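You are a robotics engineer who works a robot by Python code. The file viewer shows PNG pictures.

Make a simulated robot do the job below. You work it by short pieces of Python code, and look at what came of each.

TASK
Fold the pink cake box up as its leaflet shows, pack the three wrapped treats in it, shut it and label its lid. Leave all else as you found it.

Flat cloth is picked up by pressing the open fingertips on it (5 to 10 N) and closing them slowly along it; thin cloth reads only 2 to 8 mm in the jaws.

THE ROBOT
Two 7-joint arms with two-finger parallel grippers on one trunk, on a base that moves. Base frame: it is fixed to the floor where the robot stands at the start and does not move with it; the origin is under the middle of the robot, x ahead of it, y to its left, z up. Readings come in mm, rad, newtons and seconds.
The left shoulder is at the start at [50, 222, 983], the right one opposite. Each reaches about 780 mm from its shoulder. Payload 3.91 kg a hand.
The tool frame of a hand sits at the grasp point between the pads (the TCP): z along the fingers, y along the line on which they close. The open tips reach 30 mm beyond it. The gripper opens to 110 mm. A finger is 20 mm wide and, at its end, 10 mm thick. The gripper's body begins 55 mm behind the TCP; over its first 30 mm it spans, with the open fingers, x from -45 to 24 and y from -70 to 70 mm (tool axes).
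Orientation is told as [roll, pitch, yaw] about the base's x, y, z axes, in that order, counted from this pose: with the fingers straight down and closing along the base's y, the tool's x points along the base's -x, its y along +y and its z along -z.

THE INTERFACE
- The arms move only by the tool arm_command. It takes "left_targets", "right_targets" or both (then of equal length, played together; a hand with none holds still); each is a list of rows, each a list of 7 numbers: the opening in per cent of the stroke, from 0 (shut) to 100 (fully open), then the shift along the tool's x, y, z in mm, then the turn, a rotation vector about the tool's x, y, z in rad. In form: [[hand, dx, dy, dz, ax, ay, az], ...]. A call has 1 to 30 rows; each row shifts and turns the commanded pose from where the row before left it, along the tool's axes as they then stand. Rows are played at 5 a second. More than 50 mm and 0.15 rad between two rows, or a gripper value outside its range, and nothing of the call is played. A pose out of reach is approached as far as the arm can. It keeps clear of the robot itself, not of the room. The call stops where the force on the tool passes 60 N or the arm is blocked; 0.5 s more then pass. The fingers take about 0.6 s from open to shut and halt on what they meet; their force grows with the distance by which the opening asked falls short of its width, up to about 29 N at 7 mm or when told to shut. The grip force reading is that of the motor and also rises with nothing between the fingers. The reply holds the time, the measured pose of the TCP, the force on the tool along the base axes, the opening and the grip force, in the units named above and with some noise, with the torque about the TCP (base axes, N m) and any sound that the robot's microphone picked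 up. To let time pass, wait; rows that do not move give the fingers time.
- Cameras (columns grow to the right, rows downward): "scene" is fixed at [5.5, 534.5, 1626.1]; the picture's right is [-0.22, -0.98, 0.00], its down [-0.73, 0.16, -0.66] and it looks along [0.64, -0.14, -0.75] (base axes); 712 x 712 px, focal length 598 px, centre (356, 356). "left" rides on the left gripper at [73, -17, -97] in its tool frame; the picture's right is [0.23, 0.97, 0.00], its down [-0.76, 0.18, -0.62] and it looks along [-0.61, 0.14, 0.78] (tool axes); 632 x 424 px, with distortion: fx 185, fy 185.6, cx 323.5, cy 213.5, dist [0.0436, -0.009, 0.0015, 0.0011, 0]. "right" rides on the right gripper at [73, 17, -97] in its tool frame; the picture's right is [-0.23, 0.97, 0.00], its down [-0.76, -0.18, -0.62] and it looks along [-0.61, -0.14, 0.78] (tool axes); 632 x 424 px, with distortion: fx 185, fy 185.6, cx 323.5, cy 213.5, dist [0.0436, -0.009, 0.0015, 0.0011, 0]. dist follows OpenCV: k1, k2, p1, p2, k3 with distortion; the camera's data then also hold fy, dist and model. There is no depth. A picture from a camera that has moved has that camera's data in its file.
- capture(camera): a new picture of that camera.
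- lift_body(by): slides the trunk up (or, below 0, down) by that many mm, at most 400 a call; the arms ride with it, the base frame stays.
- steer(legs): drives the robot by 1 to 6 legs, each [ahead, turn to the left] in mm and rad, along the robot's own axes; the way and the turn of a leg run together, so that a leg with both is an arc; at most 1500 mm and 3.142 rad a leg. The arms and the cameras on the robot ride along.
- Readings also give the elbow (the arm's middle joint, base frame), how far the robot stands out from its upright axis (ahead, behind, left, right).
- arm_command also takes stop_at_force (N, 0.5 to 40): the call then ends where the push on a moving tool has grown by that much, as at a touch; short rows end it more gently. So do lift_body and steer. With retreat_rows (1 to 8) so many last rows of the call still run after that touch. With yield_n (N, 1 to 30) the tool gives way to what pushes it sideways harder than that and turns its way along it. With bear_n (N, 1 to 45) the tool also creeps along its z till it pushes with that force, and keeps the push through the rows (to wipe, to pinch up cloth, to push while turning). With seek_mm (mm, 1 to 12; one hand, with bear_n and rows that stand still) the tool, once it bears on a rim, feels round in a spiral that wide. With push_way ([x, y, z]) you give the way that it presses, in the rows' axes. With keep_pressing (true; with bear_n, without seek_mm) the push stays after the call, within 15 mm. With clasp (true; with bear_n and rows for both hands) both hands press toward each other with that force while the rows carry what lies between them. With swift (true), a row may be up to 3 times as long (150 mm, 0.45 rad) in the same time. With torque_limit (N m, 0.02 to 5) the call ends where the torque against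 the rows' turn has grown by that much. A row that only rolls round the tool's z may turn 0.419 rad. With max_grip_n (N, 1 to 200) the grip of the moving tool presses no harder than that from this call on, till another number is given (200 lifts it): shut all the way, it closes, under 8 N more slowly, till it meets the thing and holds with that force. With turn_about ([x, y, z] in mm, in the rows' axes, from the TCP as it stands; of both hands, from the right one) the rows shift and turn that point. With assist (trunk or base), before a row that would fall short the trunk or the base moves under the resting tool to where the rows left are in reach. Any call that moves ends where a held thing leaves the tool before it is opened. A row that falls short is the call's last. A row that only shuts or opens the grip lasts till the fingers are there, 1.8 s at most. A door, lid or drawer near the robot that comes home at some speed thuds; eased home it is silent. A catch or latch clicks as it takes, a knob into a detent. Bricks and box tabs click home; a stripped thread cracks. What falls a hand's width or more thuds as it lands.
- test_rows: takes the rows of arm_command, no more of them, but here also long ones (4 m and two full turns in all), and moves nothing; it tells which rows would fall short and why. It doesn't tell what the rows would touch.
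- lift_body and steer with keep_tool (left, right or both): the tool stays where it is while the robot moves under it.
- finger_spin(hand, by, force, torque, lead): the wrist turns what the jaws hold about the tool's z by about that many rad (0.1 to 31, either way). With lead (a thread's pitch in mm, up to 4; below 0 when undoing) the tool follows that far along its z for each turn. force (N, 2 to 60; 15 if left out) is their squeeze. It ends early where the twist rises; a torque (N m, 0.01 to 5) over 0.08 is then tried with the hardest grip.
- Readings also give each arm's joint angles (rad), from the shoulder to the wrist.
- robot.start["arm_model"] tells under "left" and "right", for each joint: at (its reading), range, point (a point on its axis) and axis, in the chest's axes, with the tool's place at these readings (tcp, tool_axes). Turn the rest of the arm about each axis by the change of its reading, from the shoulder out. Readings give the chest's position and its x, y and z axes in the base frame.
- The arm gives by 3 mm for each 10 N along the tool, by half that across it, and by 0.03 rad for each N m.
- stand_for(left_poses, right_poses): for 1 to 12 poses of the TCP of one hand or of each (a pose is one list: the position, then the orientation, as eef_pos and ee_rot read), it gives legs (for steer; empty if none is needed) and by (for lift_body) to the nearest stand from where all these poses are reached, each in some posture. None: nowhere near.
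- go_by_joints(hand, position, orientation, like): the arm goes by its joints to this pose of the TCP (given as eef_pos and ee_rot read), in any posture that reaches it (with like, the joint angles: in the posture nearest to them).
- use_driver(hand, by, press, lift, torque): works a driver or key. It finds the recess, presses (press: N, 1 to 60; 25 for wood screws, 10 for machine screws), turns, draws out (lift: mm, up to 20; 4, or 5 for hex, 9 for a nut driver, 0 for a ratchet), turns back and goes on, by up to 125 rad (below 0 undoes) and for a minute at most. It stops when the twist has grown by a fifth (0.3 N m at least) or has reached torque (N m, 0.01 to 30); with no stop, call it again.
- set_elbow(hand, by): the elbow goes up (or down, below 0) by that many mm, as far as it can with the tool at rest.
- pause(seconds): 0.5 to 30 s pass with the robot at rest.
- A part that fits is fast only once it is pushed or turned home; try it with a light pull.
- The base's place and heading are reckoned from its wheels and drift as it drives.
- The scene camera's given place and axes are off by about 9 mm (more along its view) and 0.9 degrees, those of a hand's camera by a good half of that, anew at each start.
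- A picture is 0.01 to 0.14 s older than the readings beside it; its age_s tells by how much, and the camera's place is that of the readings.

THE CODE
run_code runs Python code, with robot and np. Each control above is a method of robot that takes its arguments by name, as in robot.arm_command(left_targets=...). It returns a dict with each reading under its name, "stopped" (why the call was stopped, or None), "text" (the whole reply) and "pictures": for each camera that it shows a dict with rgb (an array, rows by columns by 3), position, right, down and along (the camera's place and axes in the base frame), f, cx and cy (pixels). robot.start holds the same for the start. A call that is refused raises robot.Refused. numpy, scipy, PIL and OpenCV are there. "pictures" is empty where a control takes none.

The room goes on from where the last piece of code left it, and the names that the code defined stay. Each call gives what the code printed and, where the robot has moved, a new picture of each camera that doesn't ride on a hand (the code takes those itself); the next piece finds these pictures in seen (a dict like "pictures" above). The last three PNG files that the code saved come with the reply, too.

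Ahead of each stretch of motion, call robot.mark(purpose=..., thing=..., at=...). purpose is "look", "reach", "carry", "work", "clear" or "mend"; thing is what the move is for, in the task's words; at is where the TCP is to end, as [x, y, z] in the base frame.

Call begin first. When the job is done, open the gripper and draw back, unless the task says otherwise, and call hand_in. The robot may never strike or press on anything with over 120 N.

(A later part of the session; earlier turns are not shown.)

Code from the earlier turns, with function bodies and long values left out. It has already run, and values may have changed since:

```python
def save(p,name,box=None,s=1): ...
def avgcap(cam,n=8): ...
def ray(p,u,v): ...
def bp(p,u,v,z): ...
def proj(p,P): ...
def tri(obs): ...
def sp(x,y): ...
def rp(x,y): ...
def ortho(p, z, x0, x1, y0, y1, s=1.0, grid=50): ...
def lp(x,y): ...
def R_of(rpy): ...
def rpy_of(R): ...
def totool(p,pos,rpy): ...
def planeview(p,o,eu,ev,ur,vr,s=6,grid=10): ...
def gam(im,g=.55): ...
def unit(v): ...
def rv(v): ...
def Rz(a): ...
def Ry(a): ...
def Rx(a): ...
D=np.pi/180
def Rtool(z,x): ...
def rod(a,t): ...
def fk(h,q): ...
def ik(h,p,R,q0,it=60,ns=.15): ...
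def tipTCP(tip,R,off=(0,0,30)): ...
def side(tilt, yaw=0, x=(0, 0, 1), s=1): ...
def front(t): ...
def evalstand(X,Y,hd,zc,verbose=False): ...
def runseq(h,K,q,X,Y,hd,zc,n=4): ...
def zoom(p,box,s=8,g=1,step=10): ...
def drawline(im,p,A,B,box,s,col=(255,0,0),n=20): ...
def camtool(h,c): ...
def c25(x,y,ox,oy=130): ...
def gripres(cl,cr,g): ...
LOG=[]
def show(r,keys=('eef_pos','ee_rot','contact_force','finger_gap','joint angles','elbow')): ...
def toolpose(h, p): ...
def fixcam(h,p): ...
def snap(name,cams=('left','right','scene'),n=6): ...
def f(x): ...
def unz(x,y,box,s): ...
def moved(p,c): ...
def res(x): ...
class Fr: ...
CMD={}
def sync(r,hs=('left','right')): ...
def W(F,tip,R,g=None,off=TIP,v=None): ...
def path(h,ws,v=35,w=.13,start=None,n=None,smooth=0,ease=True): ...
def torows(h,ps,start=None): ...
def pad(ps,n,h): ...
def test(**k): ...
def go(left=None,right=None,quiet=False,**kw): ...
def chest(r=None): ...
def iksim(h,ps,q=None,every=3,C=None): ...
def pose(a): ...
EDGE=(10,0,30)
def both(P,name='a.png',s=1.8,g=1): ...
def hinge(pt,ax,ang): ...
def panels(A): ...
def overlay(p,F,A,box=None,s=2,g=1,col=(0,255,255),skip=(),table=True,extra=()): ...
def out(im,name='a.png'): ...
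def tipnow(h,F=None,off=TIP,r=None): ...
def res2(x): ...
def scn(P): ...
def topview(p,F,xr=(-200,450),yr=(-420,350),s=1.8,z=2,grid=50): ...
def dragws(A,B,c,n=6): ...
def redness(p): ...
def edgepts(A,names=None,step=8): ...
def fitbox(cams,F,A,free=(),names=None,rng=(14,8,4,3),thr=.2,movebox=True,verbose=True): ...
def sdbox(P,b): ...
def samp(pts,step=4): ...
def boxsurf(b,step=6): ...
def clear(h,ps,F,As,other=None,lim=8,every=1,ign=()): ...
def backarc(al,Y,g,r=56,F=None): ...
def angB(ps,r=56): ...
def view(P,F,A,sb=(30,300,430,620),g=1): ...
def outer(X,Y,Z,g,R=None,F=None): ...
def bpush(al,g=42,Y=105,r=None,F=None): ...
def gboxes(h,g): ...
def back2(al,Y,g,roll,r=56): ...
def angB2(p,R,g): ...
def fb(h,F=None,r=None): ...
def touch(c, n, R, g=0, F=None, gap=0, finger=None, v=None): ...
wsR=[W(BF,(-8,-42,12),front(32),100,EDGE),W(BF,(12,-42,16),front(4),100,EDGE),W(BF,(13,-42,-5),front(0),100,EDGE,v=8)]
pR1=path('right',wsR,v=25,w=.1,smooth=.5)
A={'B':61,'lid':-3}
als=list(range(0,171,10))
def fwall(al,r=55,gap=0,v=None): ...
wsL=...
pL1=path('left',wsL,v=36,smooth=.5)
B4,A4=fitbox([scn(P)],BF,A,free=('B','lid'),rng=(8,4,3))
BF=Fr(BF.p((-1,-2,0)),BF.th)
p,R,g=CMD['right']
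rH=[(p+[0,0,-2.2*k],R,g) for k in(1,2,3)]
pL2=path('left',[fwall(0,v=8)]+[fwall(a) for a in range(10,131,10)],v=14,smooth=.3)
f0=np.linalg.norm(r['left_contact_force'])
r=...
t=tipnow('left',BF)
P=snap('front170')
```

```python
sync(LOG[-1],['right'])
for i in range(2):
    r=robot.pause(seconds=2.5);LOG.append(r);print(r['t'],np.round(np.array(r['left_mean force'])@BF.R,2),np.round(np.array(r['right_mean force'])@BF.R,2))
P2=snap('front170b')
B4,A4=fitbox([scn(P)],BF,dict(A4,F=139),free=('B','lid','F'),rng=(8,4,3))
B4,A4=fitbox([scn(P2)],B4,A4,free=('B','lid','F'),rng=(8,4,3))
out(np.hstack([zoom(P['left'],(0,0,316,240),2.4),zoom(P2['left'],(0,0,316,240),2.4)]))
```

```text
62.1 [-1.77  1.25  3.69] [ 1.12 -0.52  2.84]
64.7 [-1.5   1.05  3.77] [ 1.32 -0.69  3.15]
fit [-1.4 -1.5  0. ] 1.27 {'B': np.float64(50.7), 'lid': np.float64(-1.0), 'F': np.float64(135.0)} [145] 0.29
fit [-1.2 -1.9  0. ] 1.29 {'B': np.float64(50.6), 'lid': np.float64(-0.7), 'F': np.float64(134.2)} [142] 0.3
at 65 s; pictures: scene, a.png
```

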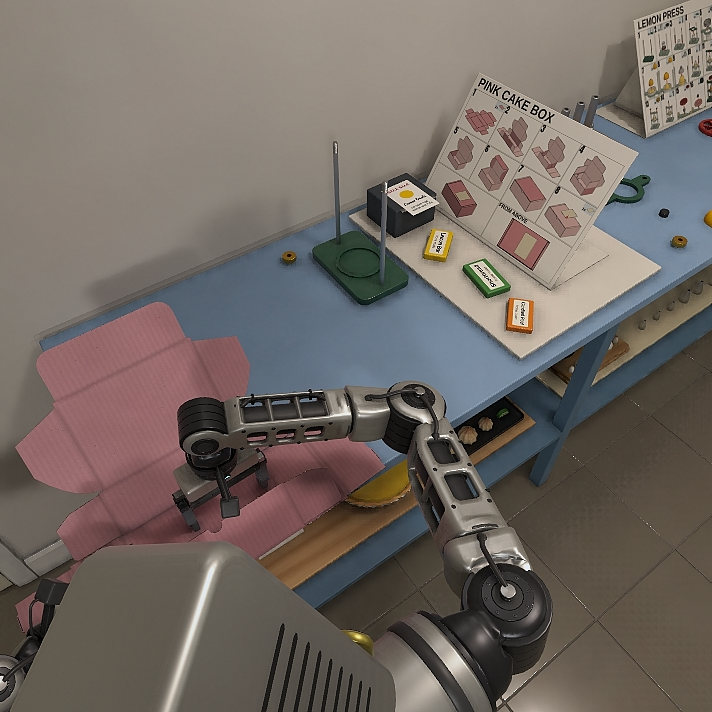

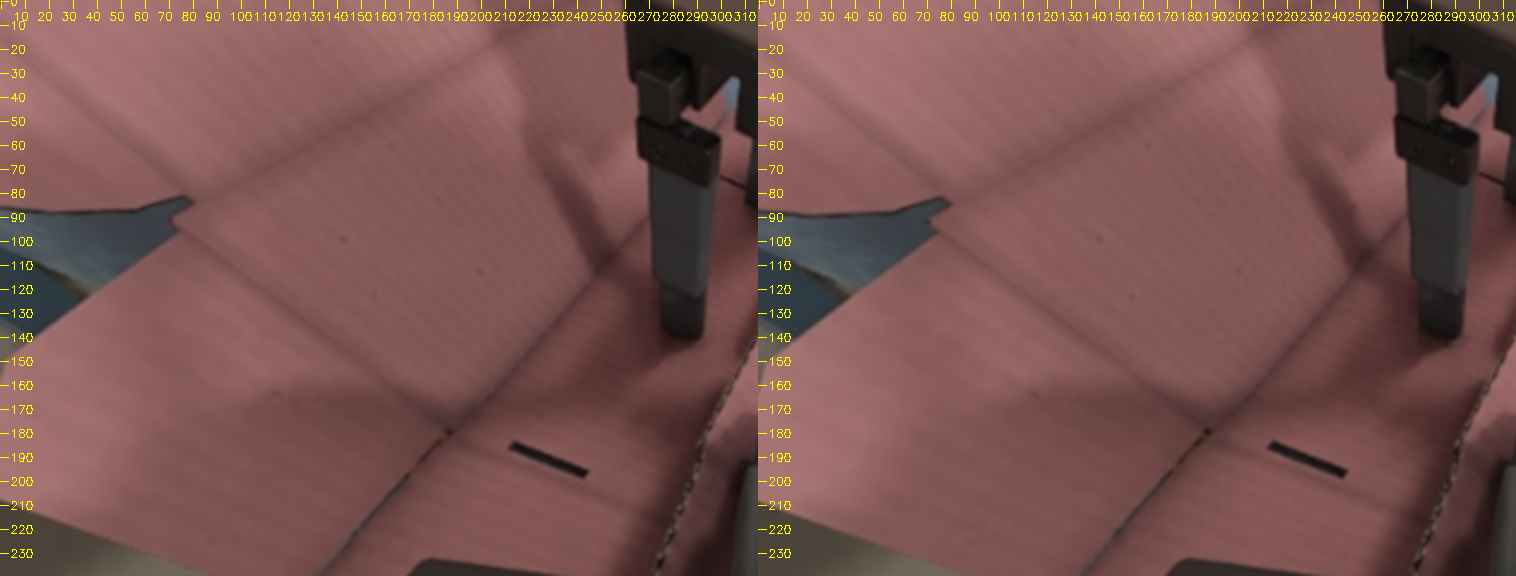

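```python
BF=Fr(B4.p((0,-1.5,0)),B4.th);AS={'B':50.6,'lid':-1,'F':60}
def ear(w,s,al,eps,R,u=50,v=40,gap=0,g=0,vel=None):
    # w: -1 front, +1 back; s: +1 left, -1 right
    a=al*D;e=eps*D;vh=np.array([w*np.cos(a),0,np.sin(a)]);n=np.array([-w*np.sin(a),0,np.cos(a)]);Y=np.array([0,s,0.])
    c=np.array([w*76,s*114.3,1])+u*(np.cos(e)*Y+np.sin(e)*n)+v*vh
    return touch(c,np.sin(e)*Y-np.cos(e)*n,R,g,gap=gap,v=vel)
p,R,g=CMD['right'];rH=[(p+[0,0,-3*k],R,g) for k in(1,2,3)]
ws=[fwall(125),fwall(100),fwall(75),ear(-1,1,58,0,side(10,14),u=22,v=48,gap=5),ear(-1,1,55,0,side(10,14),gap=8)]
pD=path('left',ws,v=20,smooth=.6)
robot.mark(purpose='reach',thing='pink cake box',at=pD[-1][0].tolist())
r=go(left=pD,right=rH,quiet=True);print(fb('left'),fb('right'))
P=snap('front_rel')
B4,A4=fitbox([scn(P),P['right'],P['left']],BF,AS,free=('B','F'),rng=(20,12,8,4,3))
view(P,B4,A4,sb=(0,260,400,620))
```

```text
left measured-commanded [-0.7  1.3 -0.1] 0.01
   right measured-commanded [0.  0.1 8.7] 0.0
(array([ 0.1, -0.2, -0.1]), array([-0.02,  0.01,  0.01])) (array([-2.6, -4.2, 20.4]), array([-0.14,  0.19,  0.01]))
fit [-1.4 -1.6  0. ] 1.23 {'B': np.float64(50.4), 'F': np.float64(80.6)} [144, 20, 86] 0.44
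at 67 s; pictures: scene, a.png, b.png
```

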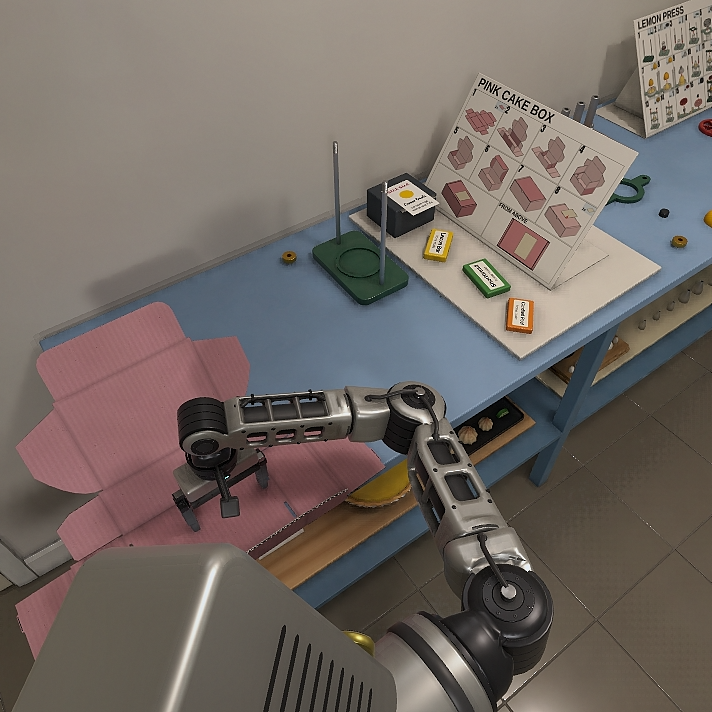

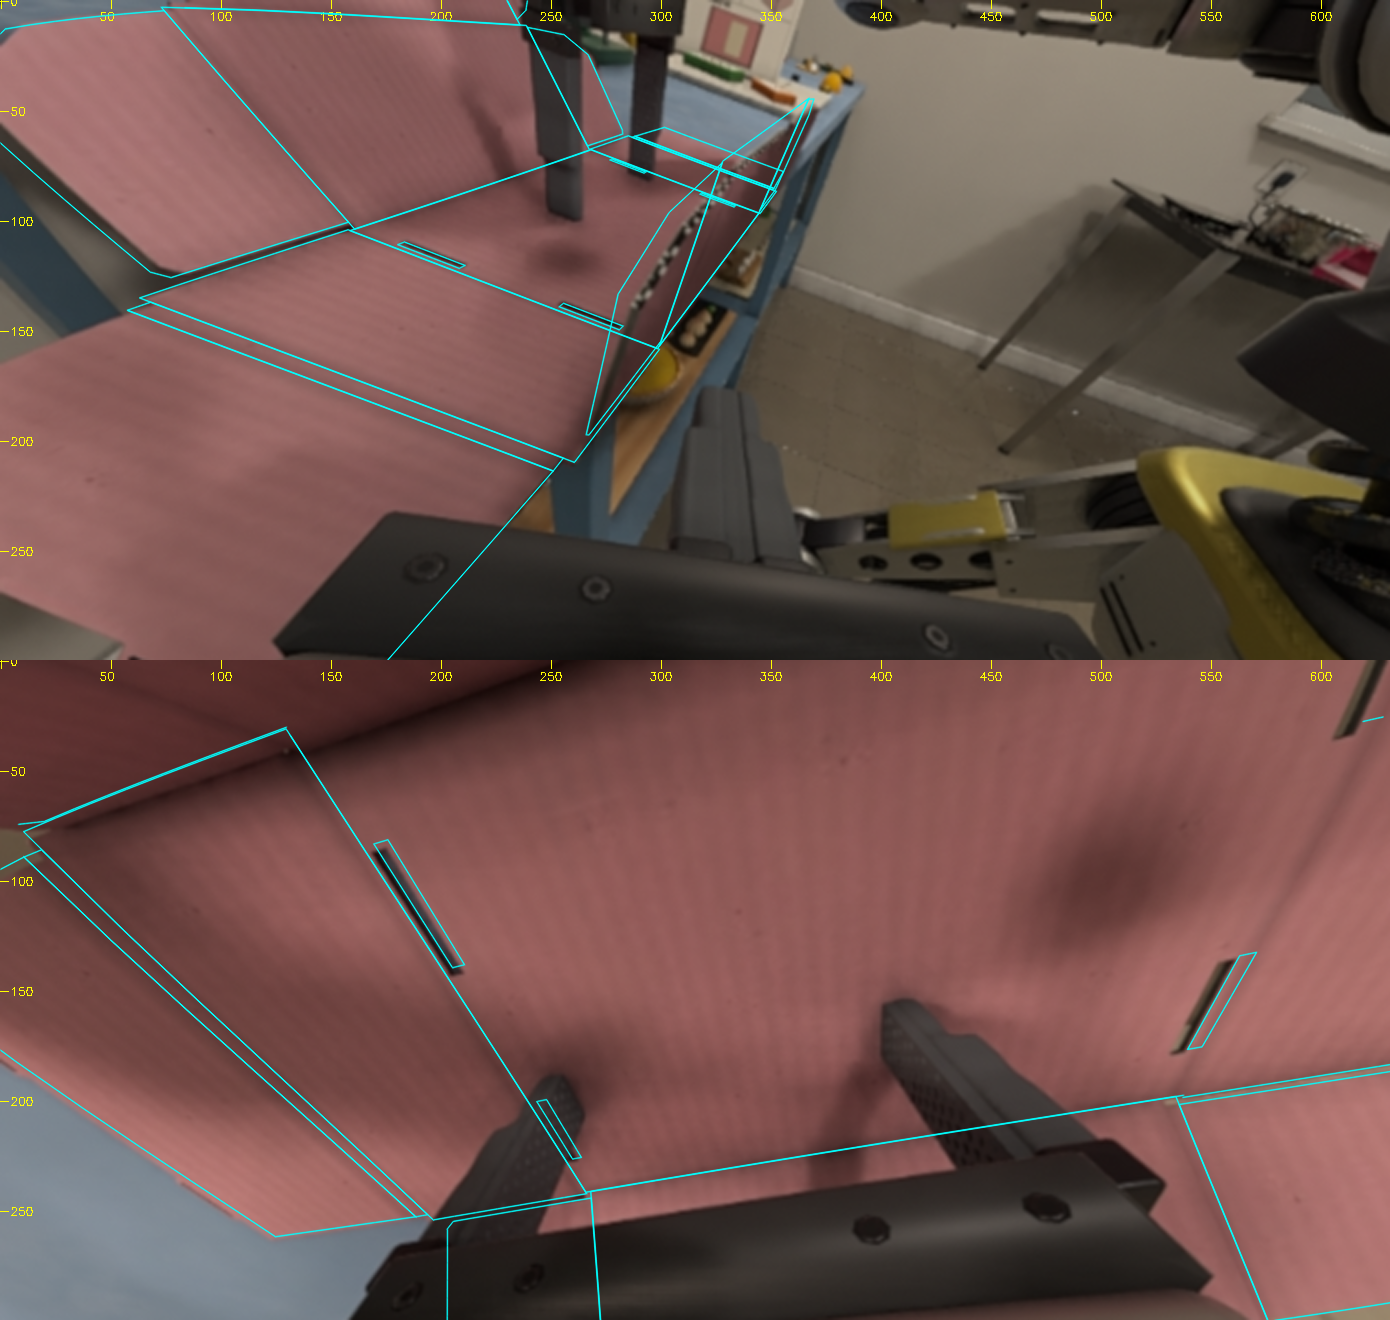

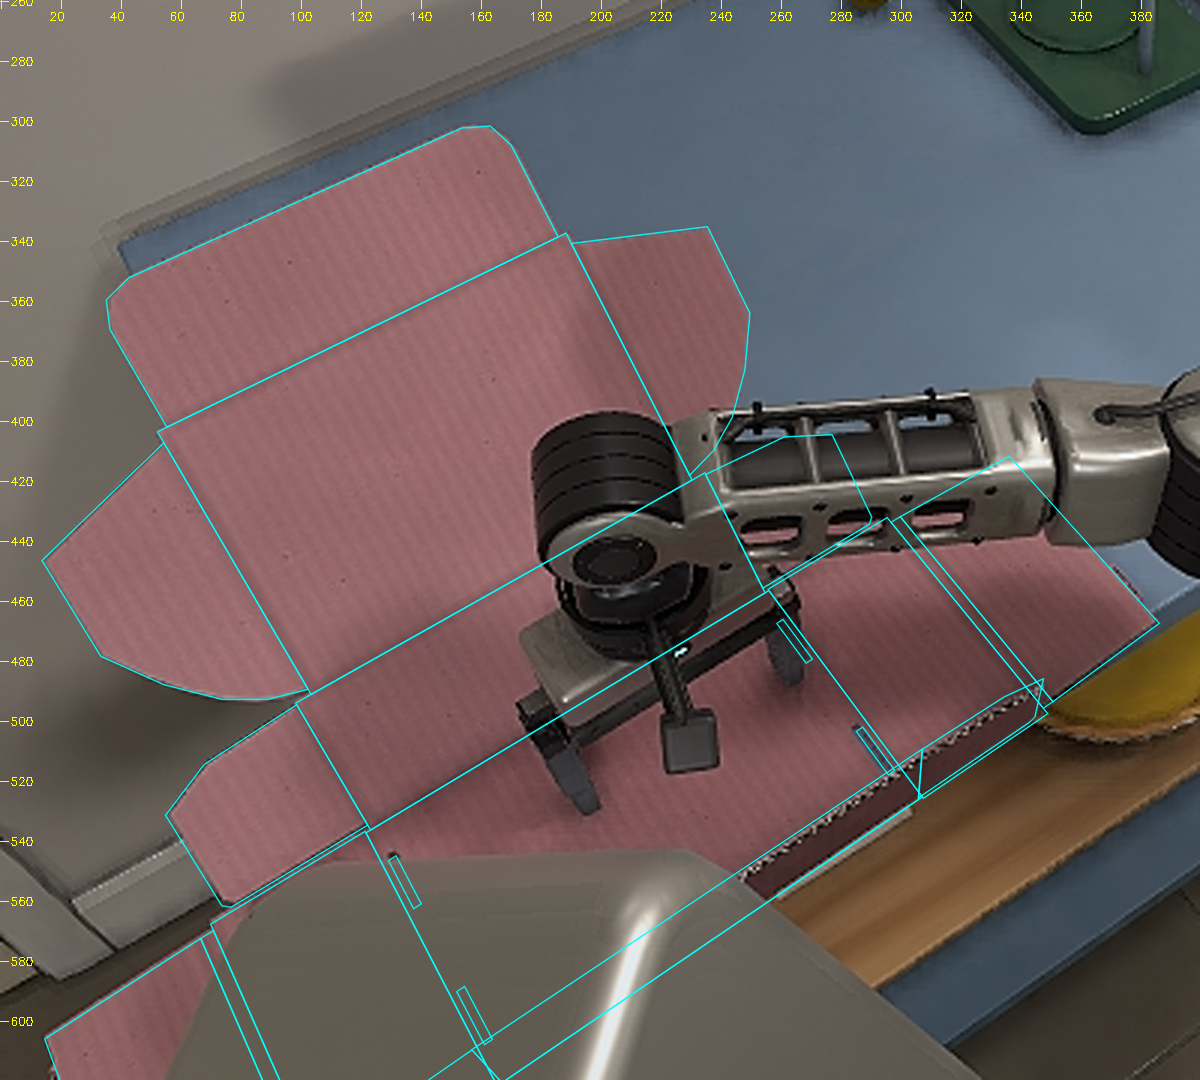

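```python
def wallang(p,uv,w,Y,r,F=None):
    F=F or BF;als=np.arange(30,140,.1)
    Pp=F.p(np.stack([w*(76+r*np.cos(als*D)),np.full(len(als),Y),1+r*np.sin(als*D)],1));d=np.linalg.norm(proj(p,Pp)-uv,axis=1);return als[d.argmin()],d.min()
r=robot.pause(seconds=3);LOG.append(r)
P2=snap('front_rel2')
out(np.hstack([zoom(P['left'],(240,20,400,220),4.5,.8),zoom(P2['left'],(240,20,400,220),4.5,.8)]))
B5,A5=fitbox([scn(P2),P2['right'],P2['left']],BF,A4,free=('B','F'),rng=(8,4,3))
```

```text
fit [-1.4 -1.5  0. ] 1.22 {'B': np.float64(50.3), 'F': np.float64(86.6)} [143, 20, 96] 0.51
at 70 s; pictures: scene, a.png
```

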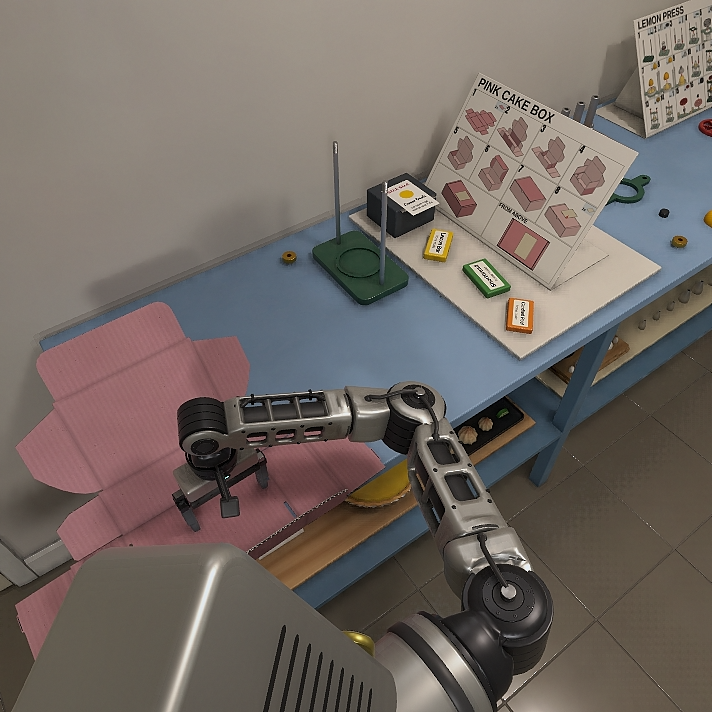

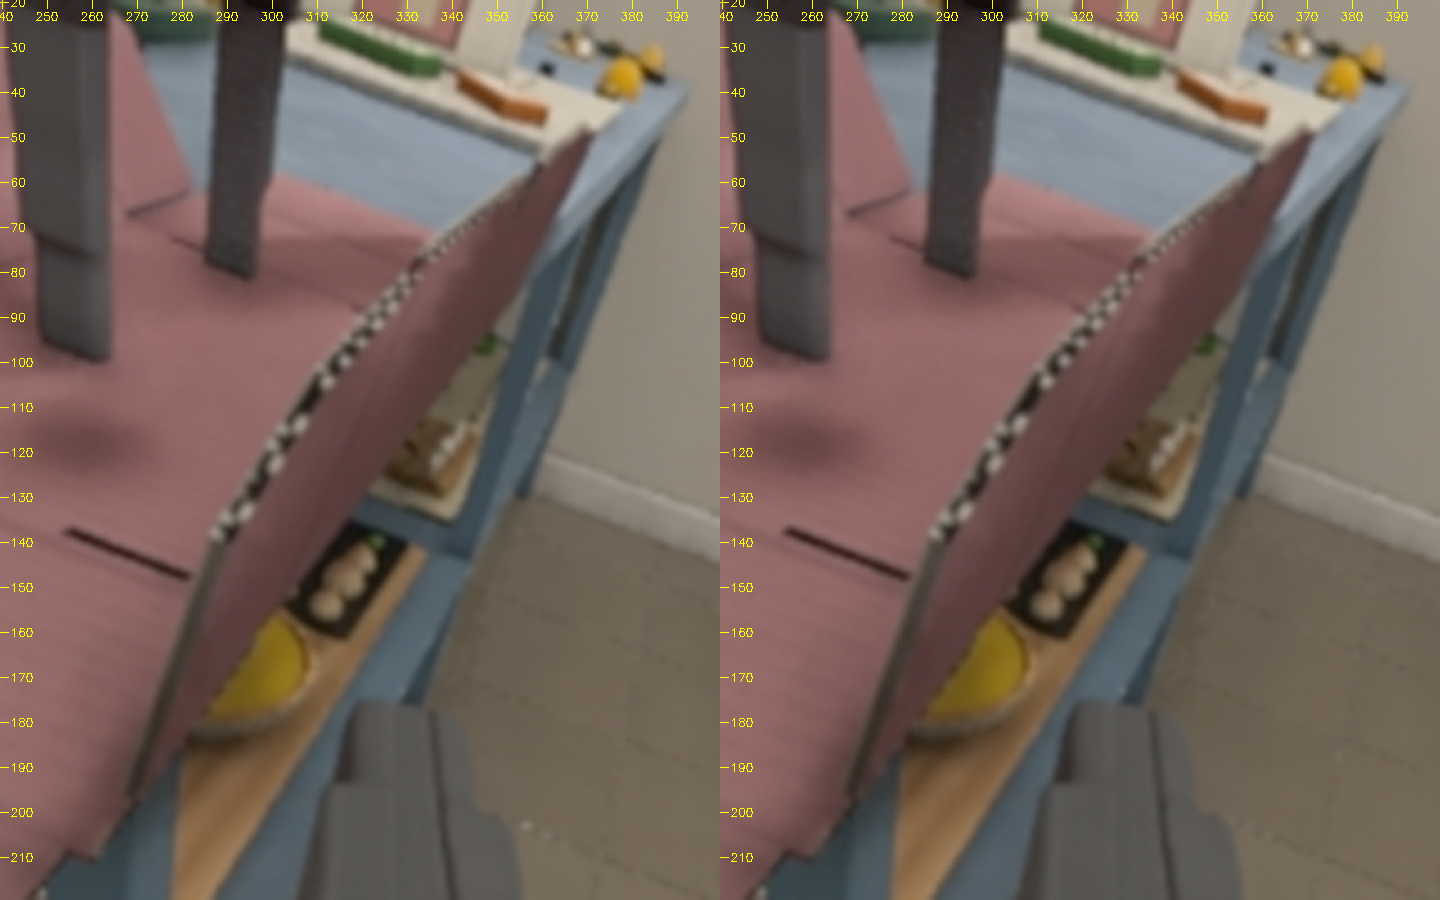

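```python
print(wallang(P2['left'],(288,139),-1,186,59),wallang(P2['left'],(311,102),-1,161,71.3))
AS={'B':50.4,'lid':-1,'F':76}
def RE(e): return side(np.interp(e,[0,135],[10,16]),np.interp(e,[0,135],[14,6]))
es=list(range(0,136,15))
ws=[ear(-1,1,76+5*np.cos(e*D)*min(1,e/30),e,RE(e),u=50,v=36) for e in es]
clear('left',[pose(w_) for w_ in ws],BF,[dict(AS,eFL=e) for e in es],other=[CMD['right']],lim=8,ign=('eFL',))
pF=path('left',ws,v=18,smooth=.3);print(len(pF));test(left=pF)
robot.mark(purpose='work',thing='pink cake box',at=pF[-1][0].tolist())
r=go(left=pF,quiet=True);print(fb('left'),fb('right'))
P=snap('earFL')
view(P,BF,dict(AS,F=72,eFL=132),sb=(0,260,400,620))
```

```text
(np.float64(76.20000000000066), np.float64(3.0827259532363223)) (np.float64(76.70000000000067), np.float64(1.5624284822202688))
10
test: every row is in reach
   left measured-commanded [-2.1  1.2 -0. ] 0.012
(array([1. , 1.4, 0.4]), array([-0.02, -0.02,  0.01])) (array([-1.7, -4.1, 20. ]), array([-0.13,  0.22, -0.03]))
at 73 s; pictures: scene, a.png, b.png
```

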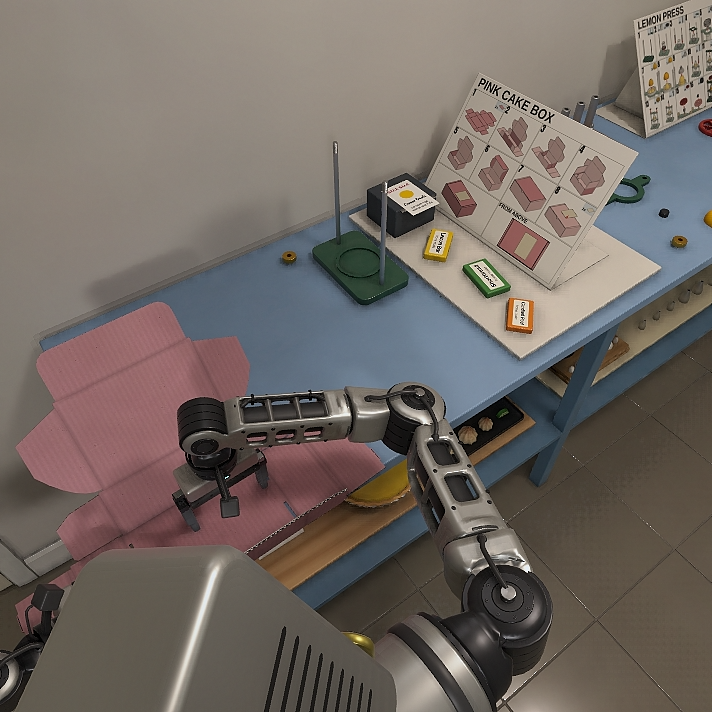

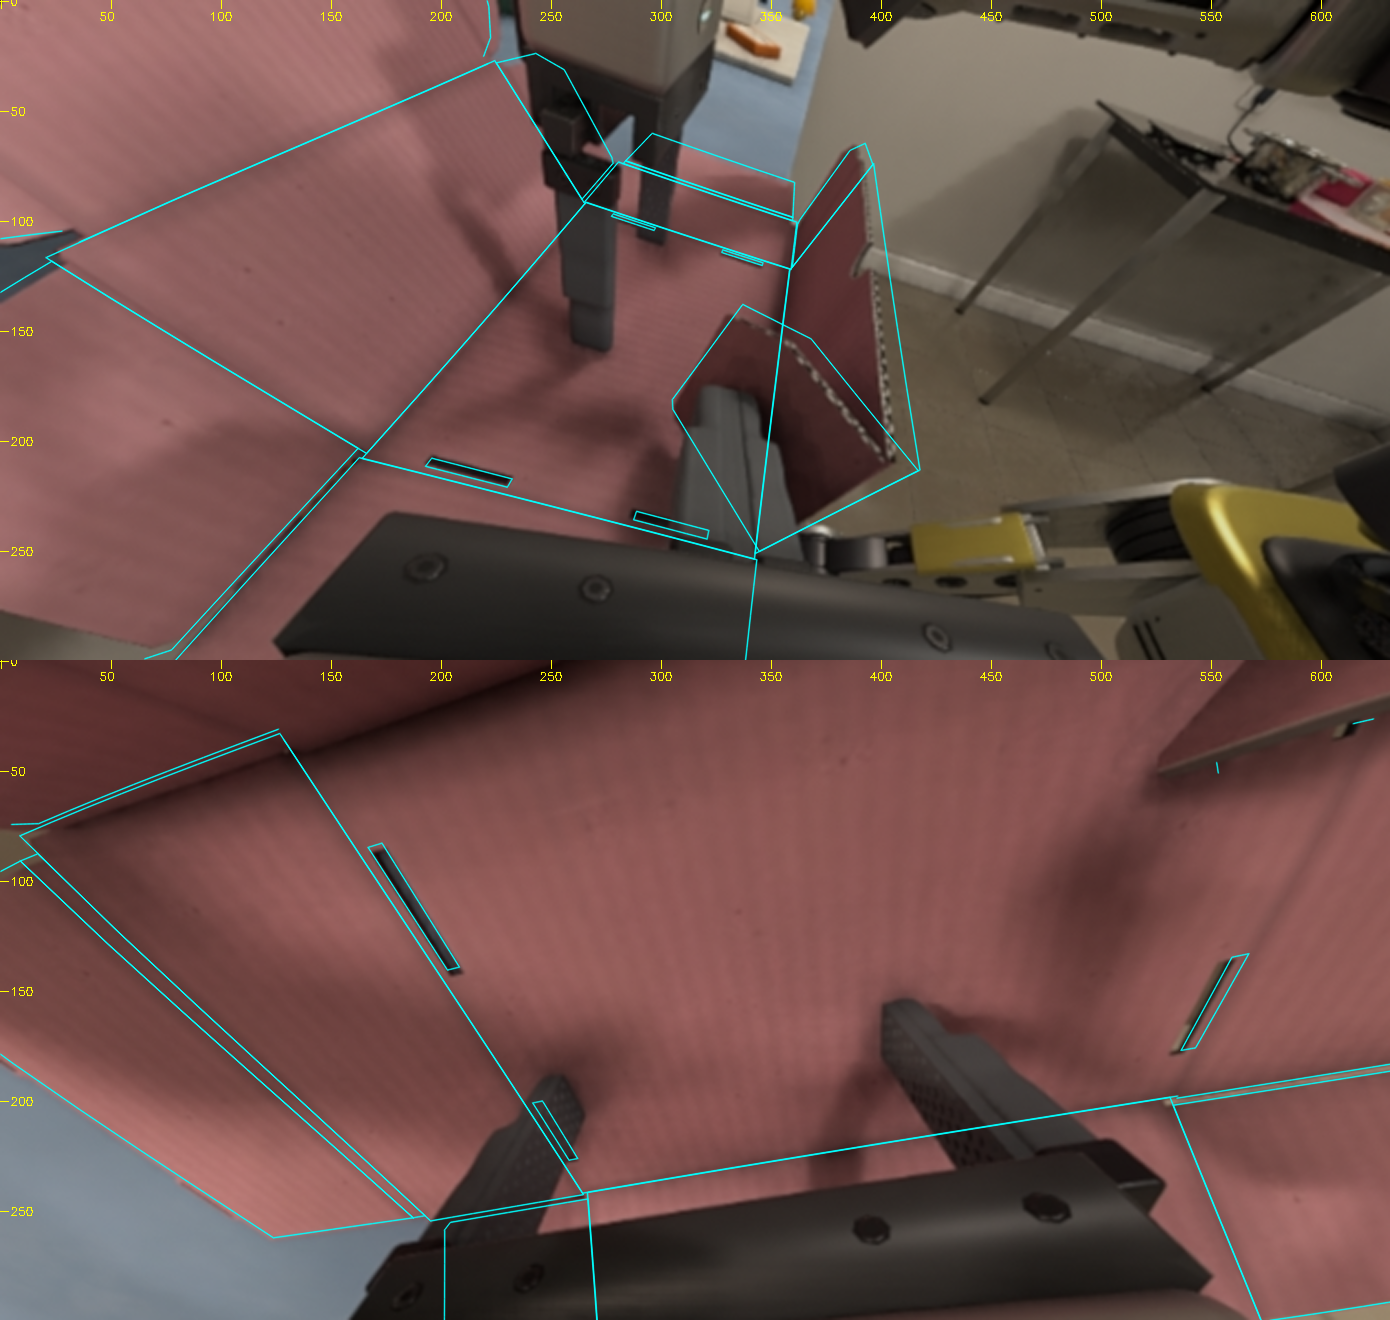

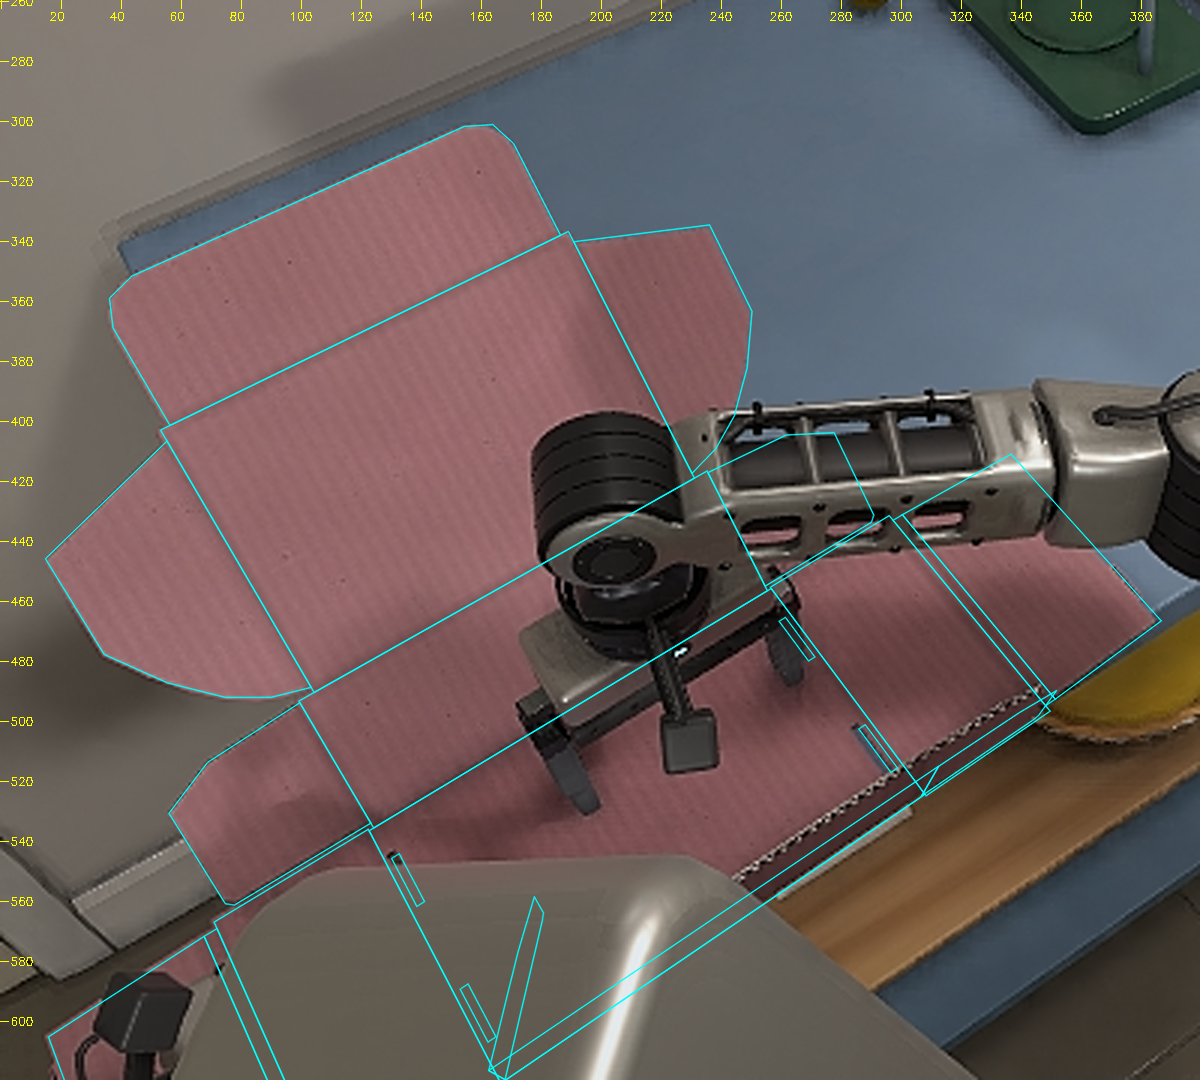

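```python
AS={'B':50.4,'lid':-1,'F':77,'eFL':70}
def REB(e): return side(np.interp(e,[0,60,135],[8,12,16]),np.interp(e,[0,135],[-8,0]))
ws=[W(BF,(-30,140,52),side(15,5),0),W(BF,(10,188,54),side(13,2),0),W(BF,(75,206,48),side(11,-3),0),W(BF,(125,200,26),side(8,-8),0),ear(1,1,50,0,REB(0),v=44,gap=7,vel=20)]
pG=path('left',ws,v=32,smooth=.5);print(len(pG))
clear('left',pG,BF,AS,other=[CMD['right']],lim=6,ign=('eFL',))
es=list(range(0,136,15))
wsE=[ear(1,1,50+4*np.cos(e*D)*min(1,e/30),e,REB(e),u=50,v=np.interp(e,[0,135],[44,36])) for e in es]
clear('left',[pose(w_) for w_ in wsE],BF,[dict(AS,eBL=e) for e in es],other=[CMD['right']],lim=8)
test(left=pG+[pose(w_) for w_ in wsE])
```

```text
11
0 [116. 164.  25.] {'f+:eBL': 0.5}
1 [104. 166.  34.] {'f+:eBL': -0.8, 'f-:eBL': 6.2}
2 [ 91. 164.  43.] {'f+:eBL': -0.8, 'f-:eBL': 4.2}
3 [ 79. 158.  50.] {'f+:eBL': -0.2, 'f-:eBL': 3.7}
4 [ 70. 147.  57.] {'f+:eBL': 0.2, 'f-:eBL': 2.9}
5 [ 65. 133.  61.] {'f+:eBL': 0.6, 'f-:eBL': 1.6}
6 [ 63. 118.  63.] {'f+:eBL': 0.8, 'f-:eBL': 0.5}
7 [ 64. 105.  62.] {'f+:eBL': 2.2, 'f-:eBL': -0.1}
8 [66. 94. 59.] {'f+:eBL': 3.4, 'f-:eBL': -0.3}
9 [70. 85. 56.] {'f+:eBL': 4.2, 'f-:eBL': -1.0}
test: every row is in reach
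at 73 s; pictures: scene
```

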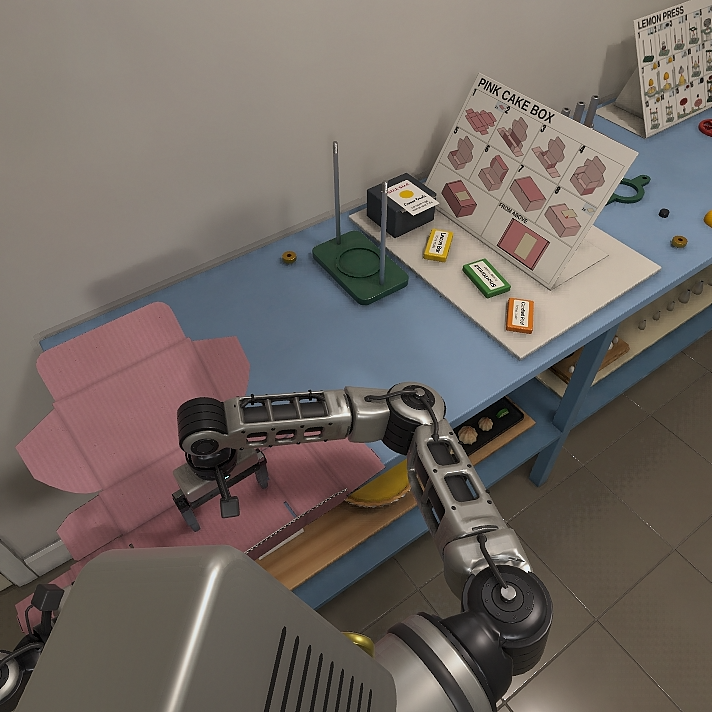

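```python
robot.mark(purpose='reach',thing='pink cake box',at=pG[-1][0].tolist())
r=go(left=pG,quiet=True);print(fb('left'),fb('right'))
P=snap('earBL0')
out(np.vstack([overlay(P['left'],BF,AS,(150,0,632,280),3,table=False),overlay(P['right'],BF,AS,(150,0,632,200),3,table=False)]))
```

```text
left measured-commanded [-0.8  2.2 -1.3] 0.014
(array([ 0.2, -0.3,  0.9]), array([-0.02, -0.  ,  0.02])) (array([-2.4, -4.6, 19.8]), array([-0.1 ,  0.2 , -0.07]))
at 75 s; pictures: scene, a.png
```

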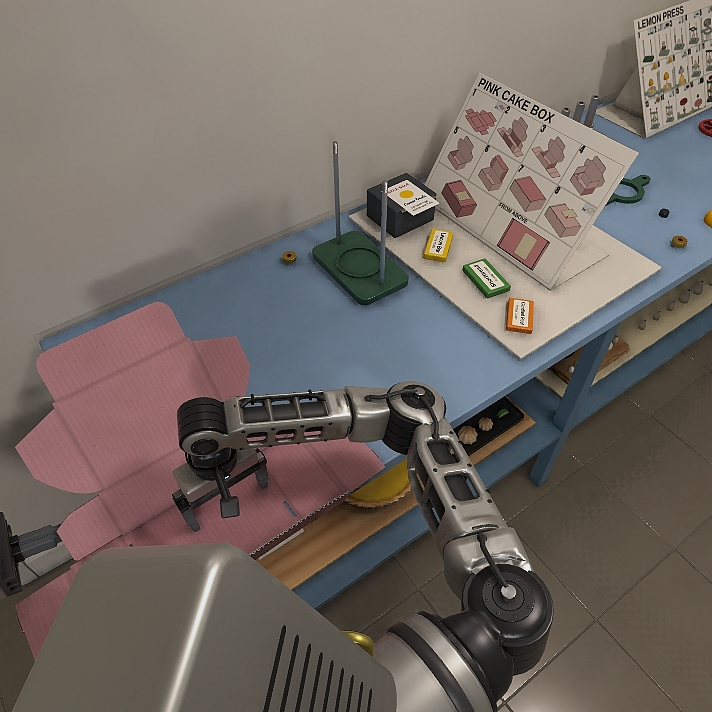

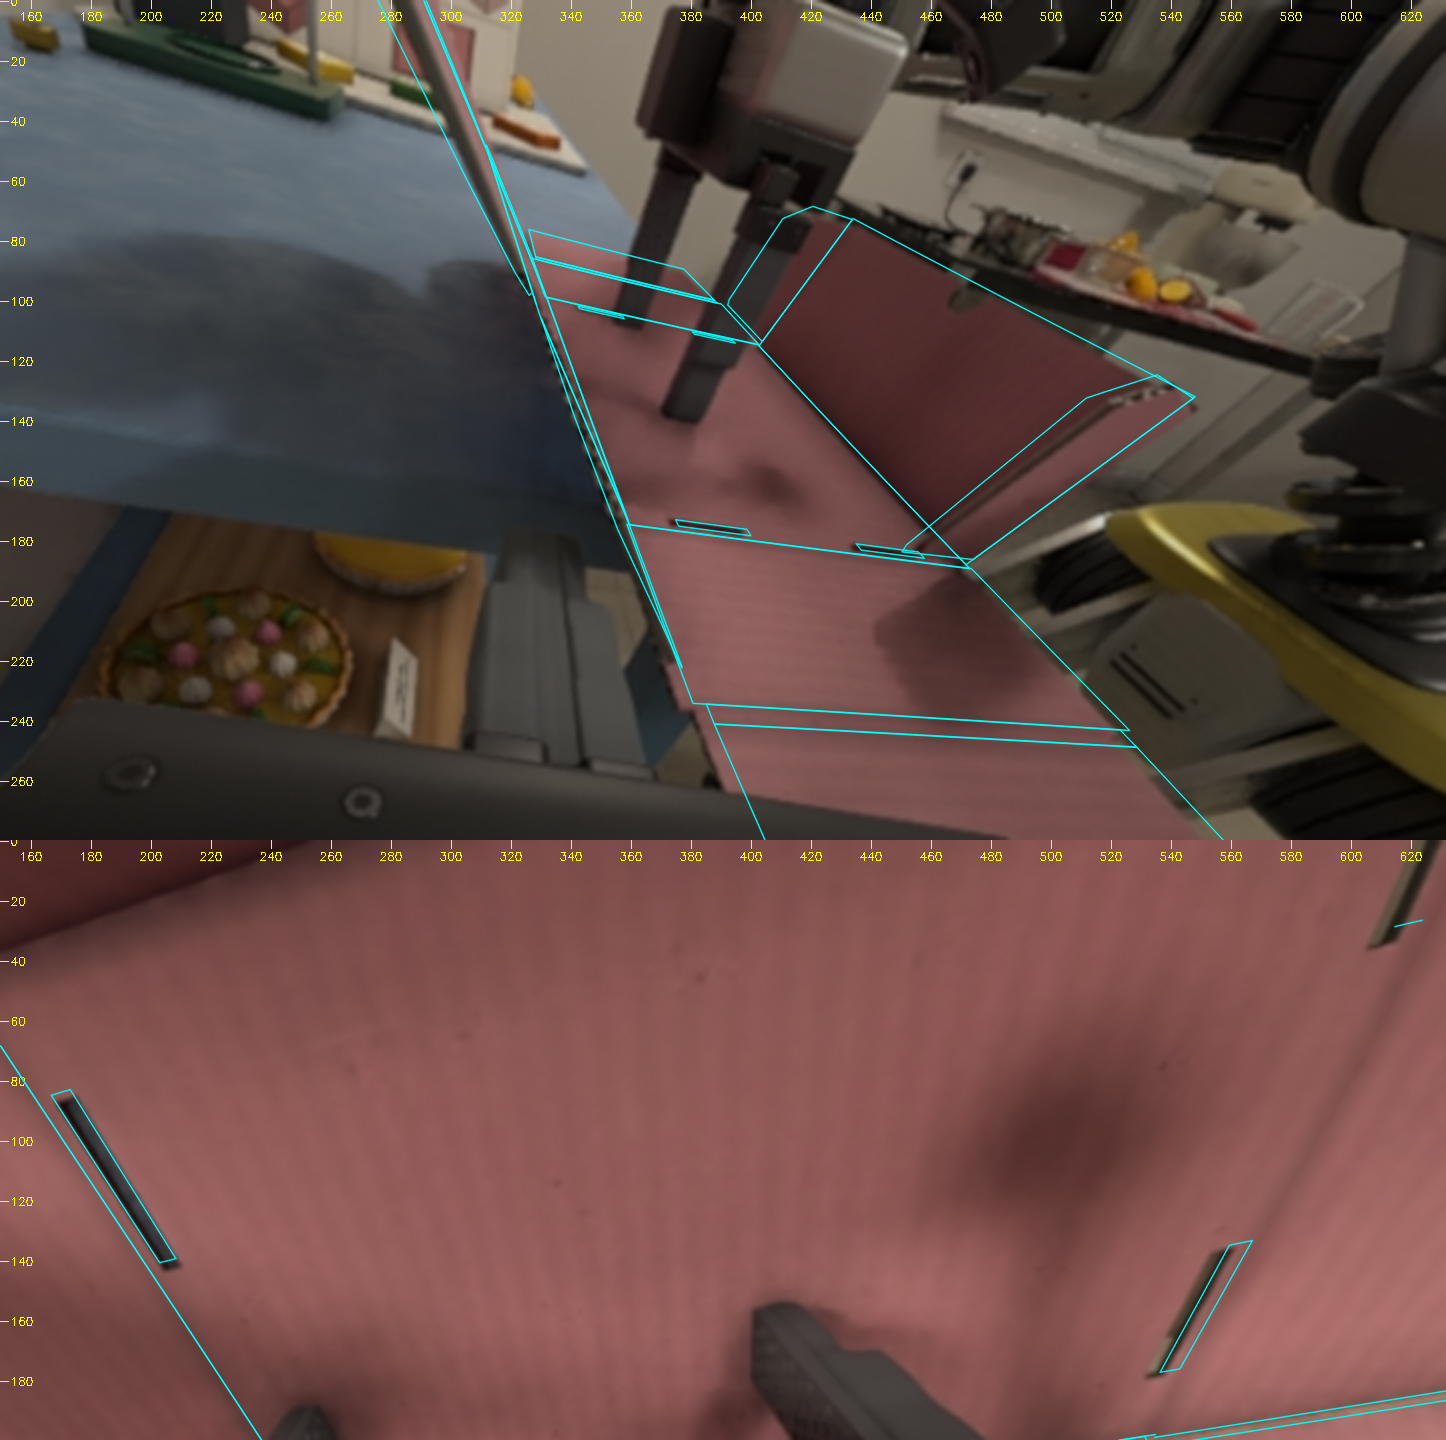

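```python
es=list(range(0,136,15))+[141]
wsE=[ear(1,1,50+4*np.cos(e*D)*min(1,e/30),e,REB(e),u=50,v=np.interp(e,[0,135],[44,36])) for e in es]
pF=path('left',wsE,v=18,smooth=.3)
robot.mark(purpose='work',thing='pink cake box',at=pF[-1][0].tolist())
r=go(left=pF,quiet=True);print(fb('left'),fb('right'))
P=snap('earBL')
def endR(t,roll=0,s=1):
    # hand pointing inward along Y, t below level; camera toward the robot, rolled up by roll
    z=np.array([0,-s*np.cos(t*D),-np.sin(t*D)]);up=np.array([0,-s*np.sin(t*D),np.cos(t*D)]);return Rtool(z,np.array([-1,0,0])*np.cos(roll*D)+up*np.sin(roll*D))
print(endR(90).round(2))
out(overlay(P['left'],BF,dict(AS,eFL=67,eBL=138),(100,0,632,280),2.8,table=False))
```

```text
left measured-commanded [ 0.1  1.3 -1.4] 0.01
(array([1.3, 0.8, 1.8]), array([-0.  , -0.01,  0.01])) (array([-2.4, -4. , 19. ]), array([-0.03,  0.22,  0.  ]))
[[-1.  0.  0.]
 [ 0.  1. -0.]
 [ 0. -0. -1.]]
at 78 s; pictures: scene, a.png
```

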